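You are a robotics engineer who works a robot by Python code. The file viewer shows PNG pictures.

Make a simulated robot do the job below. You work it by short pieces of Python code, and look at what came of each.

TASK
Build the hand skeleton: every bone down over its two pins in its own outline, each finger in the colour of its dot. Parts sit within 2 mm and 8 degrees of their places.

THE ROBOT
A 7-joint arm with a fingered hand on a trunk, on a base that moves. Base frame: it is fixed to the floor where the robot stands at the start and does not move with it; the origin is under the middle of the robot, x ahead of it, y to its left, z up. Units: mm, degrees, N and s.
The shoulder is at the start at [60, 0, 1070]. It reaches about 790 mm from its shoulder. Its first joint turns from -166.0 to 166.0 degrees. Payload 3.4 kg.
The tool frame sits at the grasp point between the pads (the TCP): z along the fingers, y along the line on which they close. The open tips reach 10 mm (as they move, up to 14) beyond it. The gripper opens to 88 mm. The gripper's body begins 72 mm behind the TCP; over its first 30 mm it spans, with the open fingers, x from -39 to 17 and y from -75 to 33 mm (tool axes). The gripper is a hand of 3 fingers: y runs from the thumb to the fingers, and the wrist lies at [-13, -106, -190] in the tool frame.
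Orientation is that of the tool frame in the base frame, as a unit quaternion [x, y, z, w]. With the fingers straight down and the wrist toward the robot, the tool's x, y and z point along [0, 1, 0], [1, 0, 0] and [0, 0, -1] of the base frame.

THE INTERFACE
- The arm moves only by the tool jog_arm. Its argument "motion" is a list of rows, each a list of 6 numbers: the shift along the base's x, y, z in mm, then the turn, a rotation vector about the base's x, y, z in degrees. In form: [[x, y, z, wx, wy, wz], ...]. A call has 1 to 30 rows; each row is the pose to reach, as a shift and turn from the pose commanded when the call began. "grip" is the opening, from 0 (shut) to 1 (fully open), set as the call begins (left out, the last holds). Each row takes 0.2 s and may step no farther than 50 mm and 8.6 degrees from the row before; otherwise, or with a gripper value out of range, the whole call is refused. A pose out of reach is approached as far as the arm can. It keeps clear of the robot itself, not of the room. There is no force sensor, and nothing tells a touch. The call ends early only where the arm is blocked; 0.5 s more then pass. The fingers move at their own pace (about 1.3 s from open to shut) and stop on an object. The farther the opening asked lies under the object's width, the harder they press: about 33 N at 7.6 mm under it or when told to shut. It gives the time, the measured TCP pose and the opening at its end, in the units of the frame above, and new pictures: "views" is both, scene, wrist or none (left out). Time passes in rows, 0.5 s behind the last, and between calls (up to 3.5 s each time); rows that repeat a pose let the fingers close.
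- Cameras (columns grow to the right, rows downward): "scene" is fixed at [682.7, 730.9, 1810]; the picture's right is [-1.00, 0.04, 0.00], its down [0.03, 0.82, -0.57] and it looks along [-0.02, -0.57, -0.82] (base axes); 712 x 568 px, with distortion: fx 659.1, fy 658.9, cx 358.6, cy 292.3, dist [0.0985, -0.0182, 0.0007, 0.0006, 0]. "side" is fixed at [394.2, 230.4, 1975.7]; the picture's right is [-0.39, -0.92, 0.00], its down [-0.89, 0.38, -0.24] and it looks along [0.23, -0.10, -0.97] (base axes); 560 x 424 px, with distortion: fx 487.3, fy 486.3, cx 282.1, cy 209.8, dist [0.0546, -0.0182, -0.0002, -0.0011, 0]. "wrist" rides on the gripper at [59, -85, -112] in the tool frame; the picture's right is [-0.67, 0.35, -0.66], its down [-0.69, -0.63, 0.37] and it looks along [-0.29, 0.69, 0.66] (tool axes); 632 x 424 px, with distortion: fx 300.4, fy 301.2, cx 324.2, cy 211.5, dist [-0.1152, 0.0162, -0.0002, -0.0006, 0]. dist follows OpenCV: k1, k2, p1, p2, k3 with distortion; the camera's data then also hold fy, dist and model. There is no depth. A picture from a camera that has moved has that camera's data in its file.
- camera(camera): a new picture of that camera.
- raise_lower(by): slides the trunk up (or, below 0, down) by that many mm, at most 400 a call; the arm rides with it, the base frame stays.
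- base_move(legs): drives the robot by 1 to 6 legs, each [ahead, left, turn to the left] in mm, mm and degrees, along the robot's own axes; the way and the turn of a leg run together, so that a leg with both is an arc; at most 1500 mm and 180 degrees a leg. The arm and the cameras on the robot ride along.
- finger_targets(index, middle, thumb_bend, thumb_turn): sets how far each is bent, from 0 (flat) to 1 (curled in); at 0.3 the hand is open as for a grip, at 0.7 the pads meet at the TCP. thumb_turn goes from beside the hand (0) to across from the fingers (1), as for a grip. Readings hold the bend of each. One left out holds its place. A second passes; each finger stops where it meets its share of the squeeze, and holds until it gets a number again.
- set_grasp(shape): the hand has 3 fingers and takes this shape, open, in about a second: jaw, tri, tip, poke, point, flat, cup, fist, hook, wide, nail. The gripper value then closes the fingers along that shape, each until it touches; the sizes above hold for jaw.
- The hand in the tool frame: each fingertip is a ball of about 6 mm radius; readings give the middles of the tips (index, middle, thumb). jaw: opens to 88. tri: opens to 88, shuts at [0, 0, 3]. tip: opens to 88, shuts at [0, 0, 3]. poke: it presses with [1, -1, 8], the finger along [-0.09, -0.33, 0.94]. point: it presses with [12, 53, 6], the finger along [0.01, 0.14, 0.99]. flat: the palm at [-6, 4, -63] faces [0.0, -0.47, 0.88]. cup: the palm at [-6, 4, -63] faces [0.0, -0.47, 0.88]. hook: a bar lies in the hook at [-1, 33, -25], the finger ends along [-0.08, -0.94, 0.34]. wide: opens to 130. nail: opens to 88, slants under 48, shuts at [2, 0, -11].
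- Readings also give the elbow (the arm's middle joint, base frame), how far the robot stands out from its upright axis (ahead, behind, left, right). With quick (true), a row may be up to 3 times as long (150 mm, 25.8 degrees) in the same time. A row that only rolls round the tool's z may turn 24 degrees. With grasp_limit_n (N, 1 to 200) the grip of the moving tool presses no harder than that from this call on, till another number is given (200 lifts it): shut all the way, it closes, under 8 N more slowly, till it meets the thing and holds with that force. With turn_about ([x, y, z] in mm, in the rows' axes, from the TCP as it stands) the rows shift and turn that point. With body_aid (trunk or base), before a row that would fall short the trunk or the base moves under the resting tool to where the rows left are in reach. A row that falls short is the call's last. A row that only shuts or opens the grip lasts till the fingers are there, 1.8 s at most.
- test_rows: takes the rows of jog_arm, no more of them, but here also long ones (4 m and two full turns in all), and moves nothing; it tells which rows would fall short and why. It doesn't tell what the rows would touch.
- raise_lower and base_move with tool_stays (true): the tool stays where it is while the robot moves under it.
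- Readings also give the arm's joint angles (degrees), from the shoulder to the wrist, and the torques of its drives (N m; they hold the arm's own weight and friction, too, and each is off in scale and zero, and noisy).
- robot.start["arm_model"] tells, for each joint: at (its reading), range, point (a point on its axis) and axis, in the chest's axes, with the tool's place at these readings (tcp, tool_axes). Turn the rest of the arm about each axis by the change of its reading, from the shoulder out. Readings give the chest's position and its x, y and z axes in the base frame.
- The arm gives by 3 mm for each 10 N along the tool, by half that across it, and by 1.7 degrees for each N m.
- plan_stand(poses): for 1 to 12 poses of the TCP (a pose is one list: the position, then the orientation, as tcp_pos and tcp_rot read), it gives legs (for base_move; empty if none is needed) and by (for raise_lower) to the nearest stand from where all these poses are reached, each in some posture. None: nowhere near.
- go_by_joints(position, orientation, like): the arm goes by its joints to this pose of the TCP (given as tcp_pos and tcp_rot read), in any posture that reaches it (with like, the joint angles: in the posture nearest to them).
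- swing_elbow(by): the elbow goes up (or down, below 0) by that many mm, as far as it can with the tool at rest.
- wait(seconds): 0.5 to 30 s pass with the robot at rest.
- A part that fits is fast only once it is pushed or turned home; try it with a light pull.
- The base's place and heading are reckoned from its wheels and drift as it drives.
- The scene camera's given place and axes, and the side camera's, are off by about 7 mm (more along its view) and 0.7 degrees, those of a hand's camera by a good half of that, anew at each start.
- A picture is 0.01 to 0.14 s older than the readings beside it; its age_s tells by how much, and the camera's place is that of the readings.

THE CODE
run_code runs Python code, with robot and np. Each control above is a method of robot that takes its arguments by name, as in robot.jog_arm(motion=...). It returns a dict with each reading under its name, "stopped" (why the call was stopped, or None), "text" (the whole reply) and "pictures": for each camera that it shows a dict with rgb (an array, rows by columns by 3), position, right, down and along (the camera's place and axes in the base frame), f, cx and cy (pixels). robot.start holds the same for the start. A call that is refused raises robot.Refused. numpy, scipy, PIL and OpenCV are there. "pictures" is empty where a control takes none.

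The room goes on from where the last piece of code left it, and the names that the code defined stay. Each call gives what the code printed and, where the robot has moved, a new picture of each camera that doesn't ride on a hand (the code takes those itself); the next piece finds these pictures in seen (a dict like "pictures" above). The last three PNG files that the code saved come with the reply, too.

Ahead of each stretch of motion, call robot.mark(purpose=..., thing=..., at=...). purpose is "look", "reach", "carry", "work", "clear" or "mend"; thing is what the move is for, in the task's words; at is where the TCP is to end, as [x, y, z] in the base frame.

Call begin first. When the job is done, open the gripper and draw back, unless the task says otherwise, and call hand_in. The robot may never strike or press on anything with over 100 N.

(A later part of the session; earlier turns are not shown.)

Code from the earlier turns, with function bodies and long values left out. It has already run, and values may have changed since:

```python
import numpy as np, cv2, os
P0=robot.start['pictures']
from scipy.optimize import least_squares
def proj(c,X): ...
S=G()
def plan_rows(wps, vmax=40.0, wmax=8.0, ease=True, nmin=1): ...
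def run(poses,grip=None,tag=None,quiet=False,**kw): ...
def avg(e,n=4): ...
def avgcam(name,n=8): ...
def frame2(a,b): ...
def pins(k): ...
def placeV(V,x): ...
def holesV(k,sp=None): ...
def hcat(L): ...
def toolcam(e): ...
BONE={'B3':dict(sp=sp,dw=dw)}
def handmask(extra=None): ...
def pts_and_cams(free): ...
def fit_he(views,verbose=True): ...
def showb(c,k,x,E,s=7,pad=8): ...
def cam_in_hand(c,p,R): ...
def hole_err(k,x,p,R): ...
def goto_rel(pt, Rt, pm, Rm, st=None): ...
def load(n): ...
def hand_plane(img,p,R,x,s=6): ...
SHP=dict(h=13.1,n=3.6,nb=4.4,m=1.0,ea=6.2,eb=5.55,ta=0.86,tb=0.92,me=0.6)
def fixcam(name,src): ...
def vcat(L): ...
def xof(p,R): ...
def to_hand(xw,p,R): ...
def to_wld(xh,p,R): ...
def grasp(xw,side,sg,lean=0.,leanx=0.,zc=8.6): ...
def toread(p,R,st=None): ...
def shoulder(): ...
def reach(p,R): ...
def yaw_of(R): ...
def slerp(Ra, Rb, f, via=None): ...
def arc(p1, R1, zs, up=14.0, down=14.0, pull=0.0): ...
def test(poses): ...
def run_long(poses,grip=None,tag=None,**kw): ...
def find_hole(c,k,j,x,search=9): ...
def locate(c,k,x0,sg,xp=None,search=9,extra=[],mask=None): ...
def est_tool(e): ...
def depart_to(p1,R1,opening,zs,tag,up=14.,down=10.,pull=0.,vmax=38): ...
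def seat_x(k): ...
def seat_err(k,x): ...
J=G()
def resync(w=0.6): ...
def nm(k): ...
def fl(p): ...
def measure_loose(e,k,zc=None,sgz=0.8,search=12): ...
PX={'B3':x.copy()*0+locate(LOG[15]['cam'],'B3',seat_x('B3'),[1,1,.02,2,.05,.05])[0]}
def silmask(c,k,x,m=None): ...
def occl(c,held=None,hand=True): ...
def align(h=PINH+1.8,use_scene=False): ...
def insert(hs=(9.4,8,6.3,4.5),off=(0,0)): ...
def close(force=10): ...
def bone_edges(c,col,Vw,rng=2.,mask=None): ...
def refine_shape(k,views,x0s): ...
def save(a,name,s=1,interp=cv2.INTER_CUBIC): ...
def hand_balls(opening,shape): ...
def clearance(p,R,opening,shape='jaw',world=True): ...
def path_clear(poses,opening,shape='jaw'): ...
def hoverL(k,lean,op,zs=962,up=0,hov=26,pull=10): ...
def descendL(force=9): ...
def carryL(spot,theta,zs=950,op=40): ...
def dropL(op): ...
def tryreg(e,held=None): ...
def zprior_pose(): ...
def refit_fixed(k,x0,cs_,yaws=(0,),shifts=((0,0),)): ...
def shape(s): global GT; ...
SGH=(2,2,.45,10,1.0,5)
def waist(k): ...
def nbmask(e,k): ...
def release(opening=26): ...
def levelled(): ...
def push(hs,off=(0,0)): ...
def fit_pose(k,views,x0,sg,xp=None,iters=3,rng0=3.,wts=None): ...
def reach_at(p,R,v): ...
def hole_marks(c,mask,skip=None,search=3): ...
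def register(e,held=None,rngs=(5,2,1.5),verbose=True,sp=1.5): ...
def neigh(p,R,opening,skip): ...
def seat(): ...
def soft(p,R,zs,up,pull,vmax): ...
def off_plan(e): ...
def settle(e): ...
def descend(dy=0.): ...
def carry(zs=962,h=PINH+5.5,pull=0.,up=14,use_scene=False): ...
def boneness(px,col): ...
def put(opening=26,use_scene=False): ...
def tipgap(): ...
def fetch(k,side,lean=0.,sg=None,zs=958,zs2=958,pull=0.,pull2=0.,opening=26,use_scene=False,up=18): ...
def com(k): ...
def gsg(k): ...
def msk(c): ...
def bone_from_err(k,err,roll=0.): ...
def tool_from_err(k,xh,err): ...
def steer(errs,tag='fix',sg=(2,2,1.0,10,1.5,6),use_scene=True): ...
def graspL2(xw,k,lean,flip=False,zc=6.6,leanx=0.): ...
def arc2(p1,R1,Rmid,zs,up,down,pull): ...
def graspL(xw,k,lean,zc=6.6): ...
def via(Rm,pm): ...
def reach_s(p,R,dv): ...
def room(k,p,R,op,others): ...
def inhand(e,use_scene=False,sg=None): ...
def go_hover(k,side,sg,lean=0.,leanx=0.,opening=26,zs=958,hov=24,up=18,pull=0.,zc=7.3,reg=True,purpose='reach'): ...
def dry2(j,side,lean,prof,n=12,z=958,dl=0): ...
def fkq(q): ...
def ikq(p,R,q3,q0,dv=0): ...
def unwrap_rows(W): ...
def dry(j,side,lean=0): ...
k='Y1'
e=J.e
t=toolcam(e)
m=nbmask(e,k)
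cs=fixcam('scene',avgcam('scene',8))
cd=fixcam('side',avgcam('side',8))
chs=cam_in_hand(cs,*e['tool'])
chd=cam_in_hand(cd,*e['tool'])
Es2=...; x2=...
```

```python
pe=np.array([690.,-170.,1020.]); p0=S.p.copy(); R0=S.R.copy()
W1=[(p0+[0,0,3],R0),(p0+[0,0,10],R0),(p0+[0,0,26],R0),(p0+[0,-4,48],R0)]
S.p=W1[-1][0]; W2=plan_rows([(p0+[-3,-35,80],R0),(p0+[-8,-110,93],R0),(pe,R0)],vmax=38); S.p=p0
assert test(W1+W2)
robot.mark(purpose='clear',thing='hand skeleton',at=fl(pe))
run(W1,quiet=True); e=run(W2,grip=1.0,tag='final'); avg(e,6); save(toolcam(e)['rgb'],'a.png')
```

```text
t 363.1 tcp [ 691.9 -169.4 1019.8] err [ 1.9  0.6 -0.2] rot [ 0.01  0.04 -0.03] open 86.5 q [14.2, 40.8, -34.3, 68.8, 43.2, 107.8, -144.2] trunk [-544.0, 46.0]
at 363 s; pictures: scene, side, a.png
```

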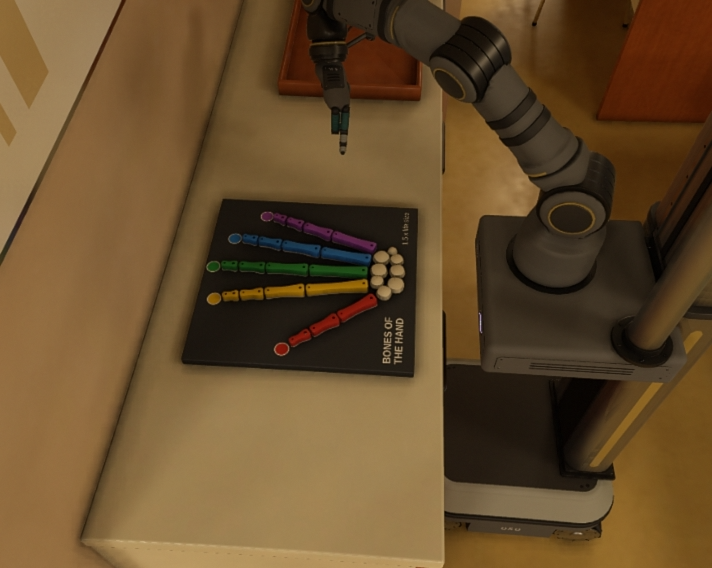

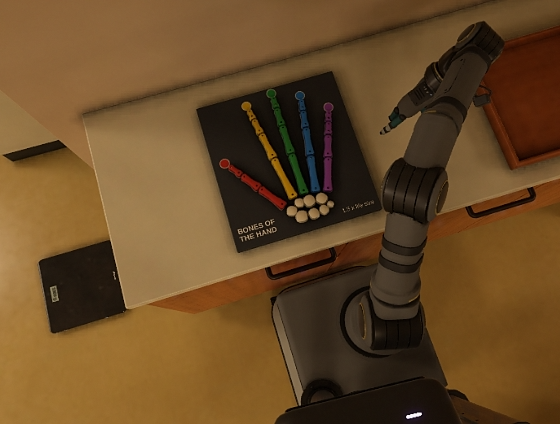

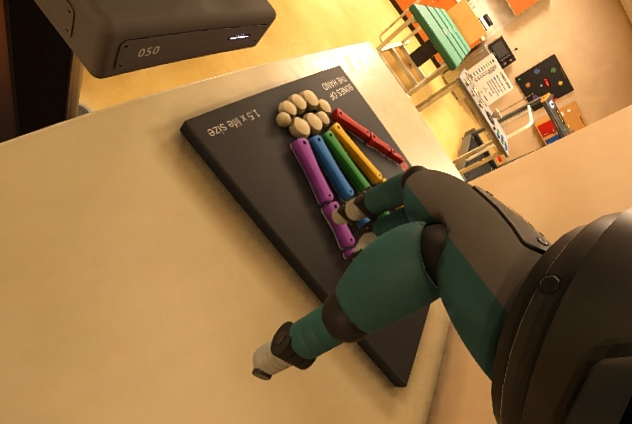

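```python
cs=fixcam('scene',avgcam('scene',12)); cd=fixcam('side',avgcam('side',12))
keys=[c_+str(i) for c_ in 'RYGBP' for i in range(1,5) if c_+str(i)!='R4']
def darkspot(c,uv,r=2.6):
    g=c['rgb'].astype(float).sum(2); s=8; u0,v0=int(round(uv[0]))-5,int(round(uv[1]))-5
    P=cv2.resize(g[v0:v0+11,u0:u0+11],None,fx=s,fy=s,interpolation=cv2.INTER_CUBIC)
    L=cv2.GaussianBlur(P,(0,0),0.6*s)-cv2.GaussianBlur(P,(0,0),1.1*s)
    yy,xx=np.mgrid[:11*s,:11*s]; U=u0+(xx+.5)/s-.5; V=v0+(yy+.5)/s-.5; L[np.hypot(U-uv[0],V-uv[1])>r]=1e9
    i=np.unravel_index(L.argmin(),L.shape); return np.array([U[i],V[i]])
res={}
for j in keys:
    H=placeV(holesV(j,BONE.get(j,{}).get('sp',SHP)),seat_x(j)); d,n=frame2(*pins(j)); out=[]
    for P in H:
        a=darkspot(cs,proj(cs,P)[0],2.0); b=darkspot(cd,proj(cd,P)[0],1.3)
        f=least_squares(lambda x:np.r_[proj(cs,P+x)[0]-a,proj(cd,P+x)[0]-b],np.zeros(3)); out.append([f.x[:2]@d,f.x[:2]@n,f.x[2]])
    ms=[]
    for c in(cs,cd):
        mm=np.zeros(c['rgb'].shape[:2],np.uint8)
        for j2 in keys:
            if j2[0]==j[0] and j2!=j: silmask(c,j2,seat_x(j2),mm)
        ms.append(cv2.dilate(mm,np.ones((3,3),np.uint8))>0)
    x,sg,Es,f=fit_pose(j,[(cs,{},ms[0]),(cd,{},ms[1])],seat_x(j),[1,3,3,5,.5,4],rng0=1.5,iters=3)
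    res[j]=np.array(out); print(j,'holes',np.round(out,1).tolist(),'| edges',np.round(seat_err(j,x),1).tolist(),'| at release',np.round(seat_err(j,PX[j]),1)[:,:2].tolist())
def over(c,box,s,gain):
    x0,y0,x1,y1=box; im=cv2.resize(np.clip(c['rgb'][y0:y1,x0:x1]*gain,0,255).astype(np.uint8),None,fx=s,fy=s,interpolation=cv2.INTER_CUBIC); im=np.ascontiguousarray(im)
    for j in keys:
        for P in placeV(holesV(j,BONE.get(j,{}).get('sp',SHP)),seat_x(j)):
            u=(proj(c,P)[0]-[x0,y0]+.5)*s-.5; cv2.circle(im,(int(round(u[0]*8)),int(round(u[1]*8))),int(2.2*s*8),(255,255,255),1,cv2.LINE_AA,3)
    return im
save(over(cs,(198,202,412,362),7,1.6),'a.png'); save(over(cd,(212,82,345,228),8,1.8),'b.png')
```

```text
R1 holes [[0.2, 0.4, 1.3], [-0.2, 0.6, 1.0]] | edges [[0.5, 0.8, -0.4], [0.5, 1.0, 0.4]] | at release [[-0.3, -0.3], [-0.3, -0.2]]
R2 holes [[-0.5, 0.4, 0.5], [-0.5, 0.2, -0.2]] | edges [[-0.1, 0.9, 0.0], [-0.1, 1.1, 0.4]] | at release [[-0.2, 1.0], [-0.2, 0.7]]
R3 holes [[0.1, 0.5, 1.2], [1.1, 1.6, 2.0]] | edges [[0.4, 0.9, -0.8], [0.4, 1.0, -0.2]] | at release [[0.4, 0.5], [0.4, 0.6]]
Y1 holes [[-0.2, 0.1, 0.9], [0.4, -0.1, 0.0]] | edges [[-0.0, 0.6, 0.9], [-0.0, 0.8, 0.5]] | at release [[-0.5, 1.0], [-0.5, 0.5]]
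Y2 holes [[0.1, 0.0, 1.6], [-0.0, -0.3, 0.3]] | edges [[0.4, 0.3, 0.3], [0.4, 0.2, -0.0]] | at release [[-0.4, -0.4], [-0.4, -0.5]]
Y3 holes [[-0.6, 1.0, 1.2], [-0.4, 0.6, 0.0]] | edges [[0.3, 0.5, -0.8], [0.3, 0.3, -0.8]] | at release [[-0.3, 0.8], [-0.3, 0.5]]
Y4 holes [[-0.1, 0.7, 0.1], [-0.3, 0.6, -0.7]] | edges [[0.6, 0.3, -1.2], [0.6, 0.4, -1.2]] | at release [[-0.7, 0.2], [-0.7, 0.0]]
G1 holes [[0.4, 0.1, 1.0], [-0.1, 0.0, 0.5]] | edges [[0.6, 0.4, 0.2], [0.6, 0.4, -0.7]] | at release [[0.2, 1.3], [0.2, 1.1]]
G2 holes [[0.1, 0.7, 1.4], [0.2, 0.3, 0.0]] | edges [[-0.2, 0.7, -0.3], [-0.2, 0.5, -0.6]] | at release [[-0.4, -0.3], [-0.4, -0.0]]
G3 holes [[-0.8, 0.6, 0.7], [-1.3, 0.3, -0.0]] | edges [[-0.9, 1.2, 1.9], [-0.9, 0.8, 2.1]] | at release [[-0.9, 0.3], [-0.9, -0.2]]
G4 holes [[0.1, -0.4, 0.0], [-0.2, -0.3, -0.3]] | edges [[-0.7, 0.5, 1.7], [-0.7, 0.5, 1.3]] | at release [[-0.2, -0.3], [-0.2, -0.2]]
B1 holes [[-0.7, 0.4, 1.7], [-0.2, -1.3, -0.2]] | edges [[-0.2, 0.0, 0.5], [-0.3, -0.2, -1.8]] | at release [[-0.5, -0.4], [-0.5, -1.0]]
B2 holes [[0.4, -0.5, 0.8], [0.2, -1.0, -0.2]] | edges [[0.0, 0.4, 0.1], [0.0, 0.1, -0.6]] | at release [[0.4, 0.2], [0.4, -0.0]]
B3 holes [[0.3, -1.0, -0.5], [-0.2, -0.2, -0.0]] | edges [[-0.1, 0.5, -0.6], [-0.1, 0.3, -0.8]] | at release [[-0.3, -0.5], [-0.3, -0.4]]
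B4 holes [[-0.3, -0.4, -0.5], [-0.6, -0.3, -0.8]] | edges [[-0.0, -0.1, -1.8], [-0.0, -0.1, -2.0]] | at release [[-0.3, -0.3], [-0.3, -0.1]]
P1 holes [[-0.1, -0.3, 1.6], [-0.3, -0.5, 0.8]] | edges [[0.5, -0.2, 0.4], [0.5, 0.1, -0.1]] | at release [[-0.1, -1.1], [-0.1, -1.1]]
P2 holes [[-0.7, 1.1, 1.7], [-0.7, -0.0, -0.3]] | edges [[-0.3, 0.4, -0.4], [-0.3, 0.1, -1.4]] | at release [[-0.9, -0.1], [-0.9, 0.0]]
P3 holes [[0.2, -0.4, -0.3], [-0.3, -0.2, -0.1]] | edges [[-0.1, 0.2, -1.0], [-0.1, 0.1, -1.0]] | at release [[-0.3, -0.2], [-0.3, -0.4]]
P4 holes [[0.2, -0.1, -0.5], [-0.1, -0.5, -0.7]] | edges [[-0.2, 0.1, -1.8], [-0.2, -0.0, -1.6]] | at release [[0.2, 0.0], [0.2, -0.2]]
at 363 s; pictures: a.png, b.png
```

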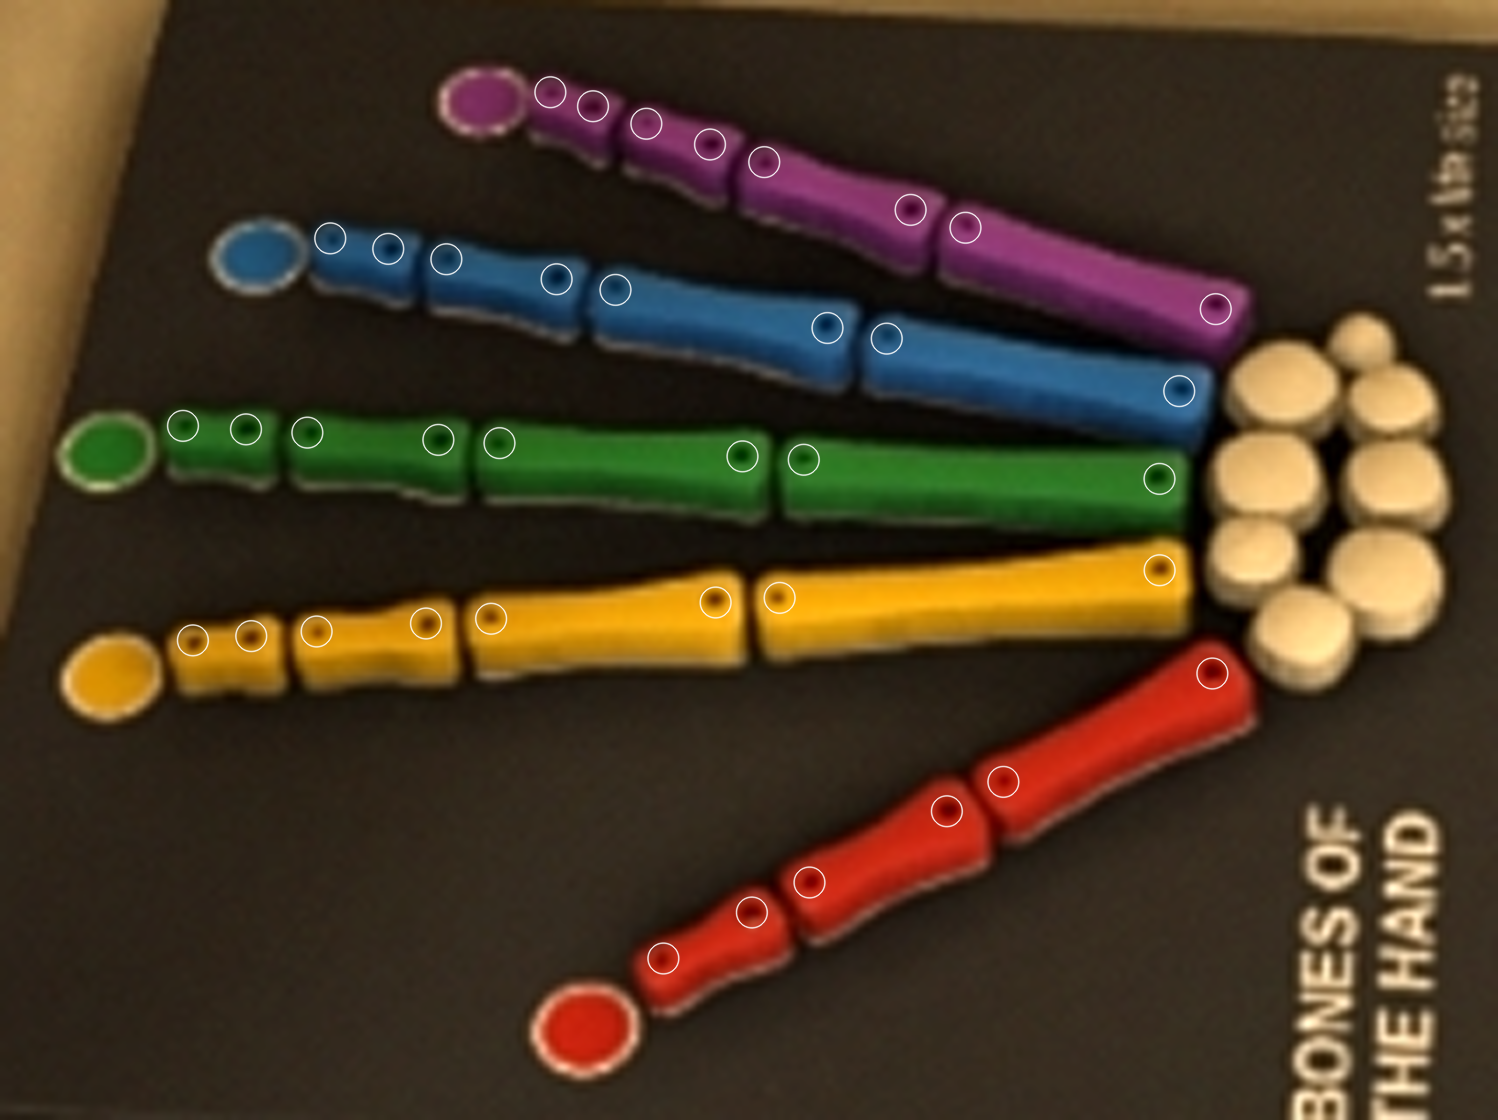

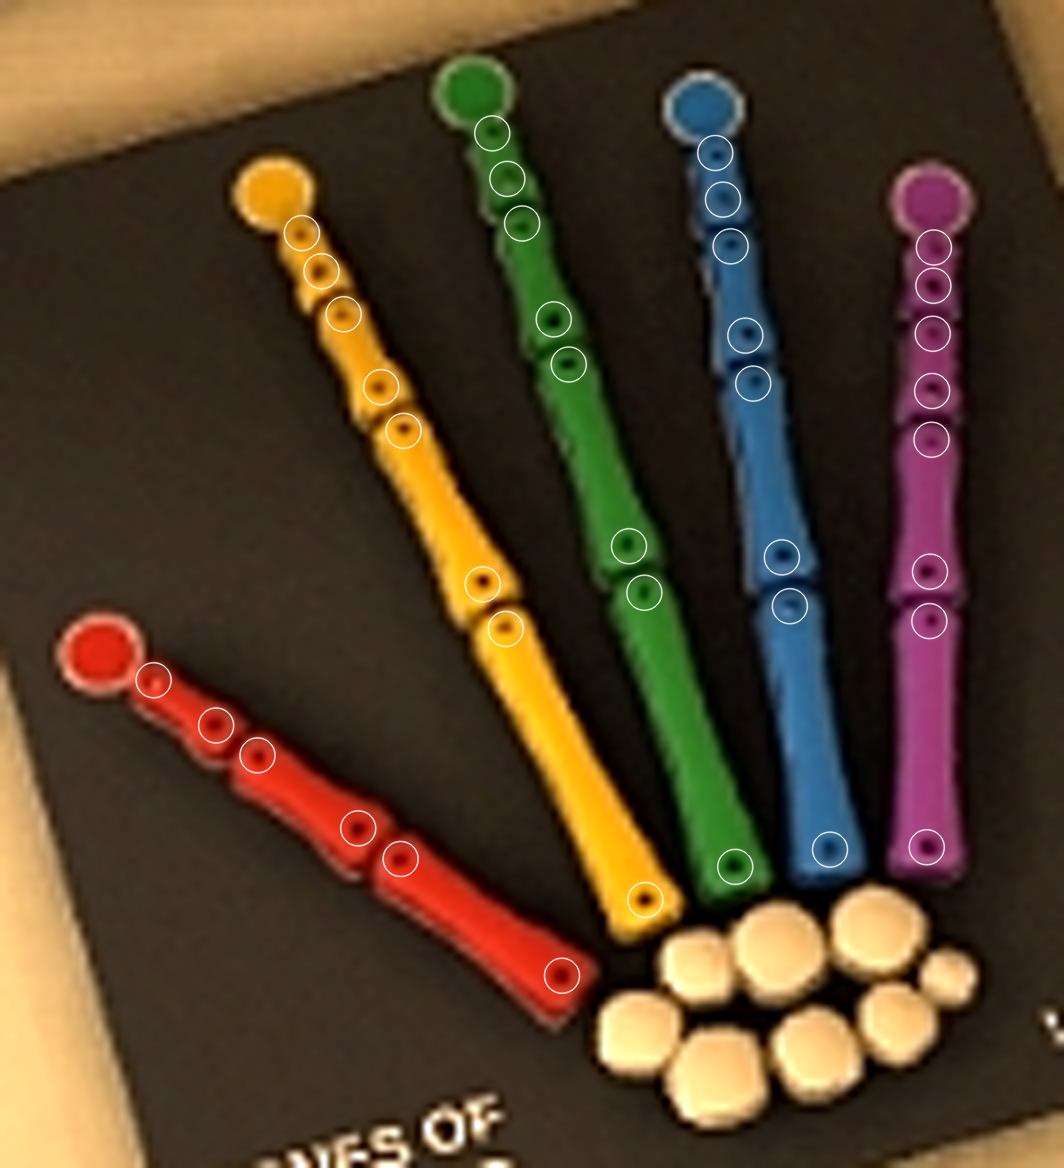

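```python
tryreg(e)
if 'cam' in e:
    c=e['cam']; che=c
    for j in('P1','B1','G1','Y1','R1','R2'):
        H=placeV(holesV(j,BONE.get(j,{}).get('sp',SHP)),seat_x(j)); d,n=frame2(*pins(j)); out=[]
        for P in H:
            uv=proj(c,P)[0]
            if handmask()[int(uv[1]),int(uv[0])]: out.append(None); continue
            a=darkspot(cs,proj(cs,P)[0],2.0); b=darkspot(c,uv,2.5)
            f=least_squares(lambda x:np.r_[proj(cs,P+x)[0]-a,proj(c,P+x)[0]-b],np.zeros(3)); out.append(np.round([f.x[:2]@d,f.x[:2]@n,f.x[2]],1).tolist())
        print(j,out)
    save(over(c,(265,80,425,270),6,1.2),'a.png')
a0=np.array(P0['scene']['rgb'] if isinstance(P0['scene'],dict) else P0['scene']).astype(np.uint8); a1=np.clip(cs['rgb'],0,255).astype(np.uint8)
save(hcat([a0,a1]),'b.png')
```

```text
reg 191 final n 0 holes 0 rms 0.00 -read [0. 0. 0.] [0. 0. 0.] sg [1.5 1.5 0.8]
 no reg AssertionError()
at 363 s; pictures: b.png
```

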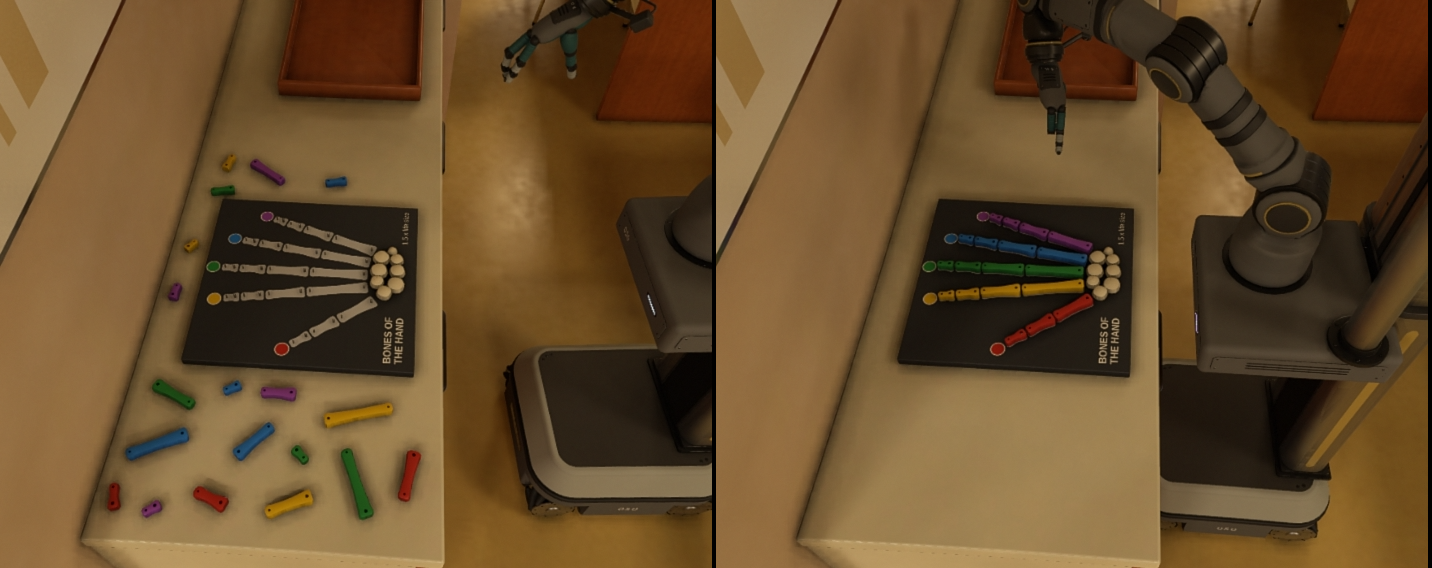

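Request:
hand_in()

```text
Handed in.
```

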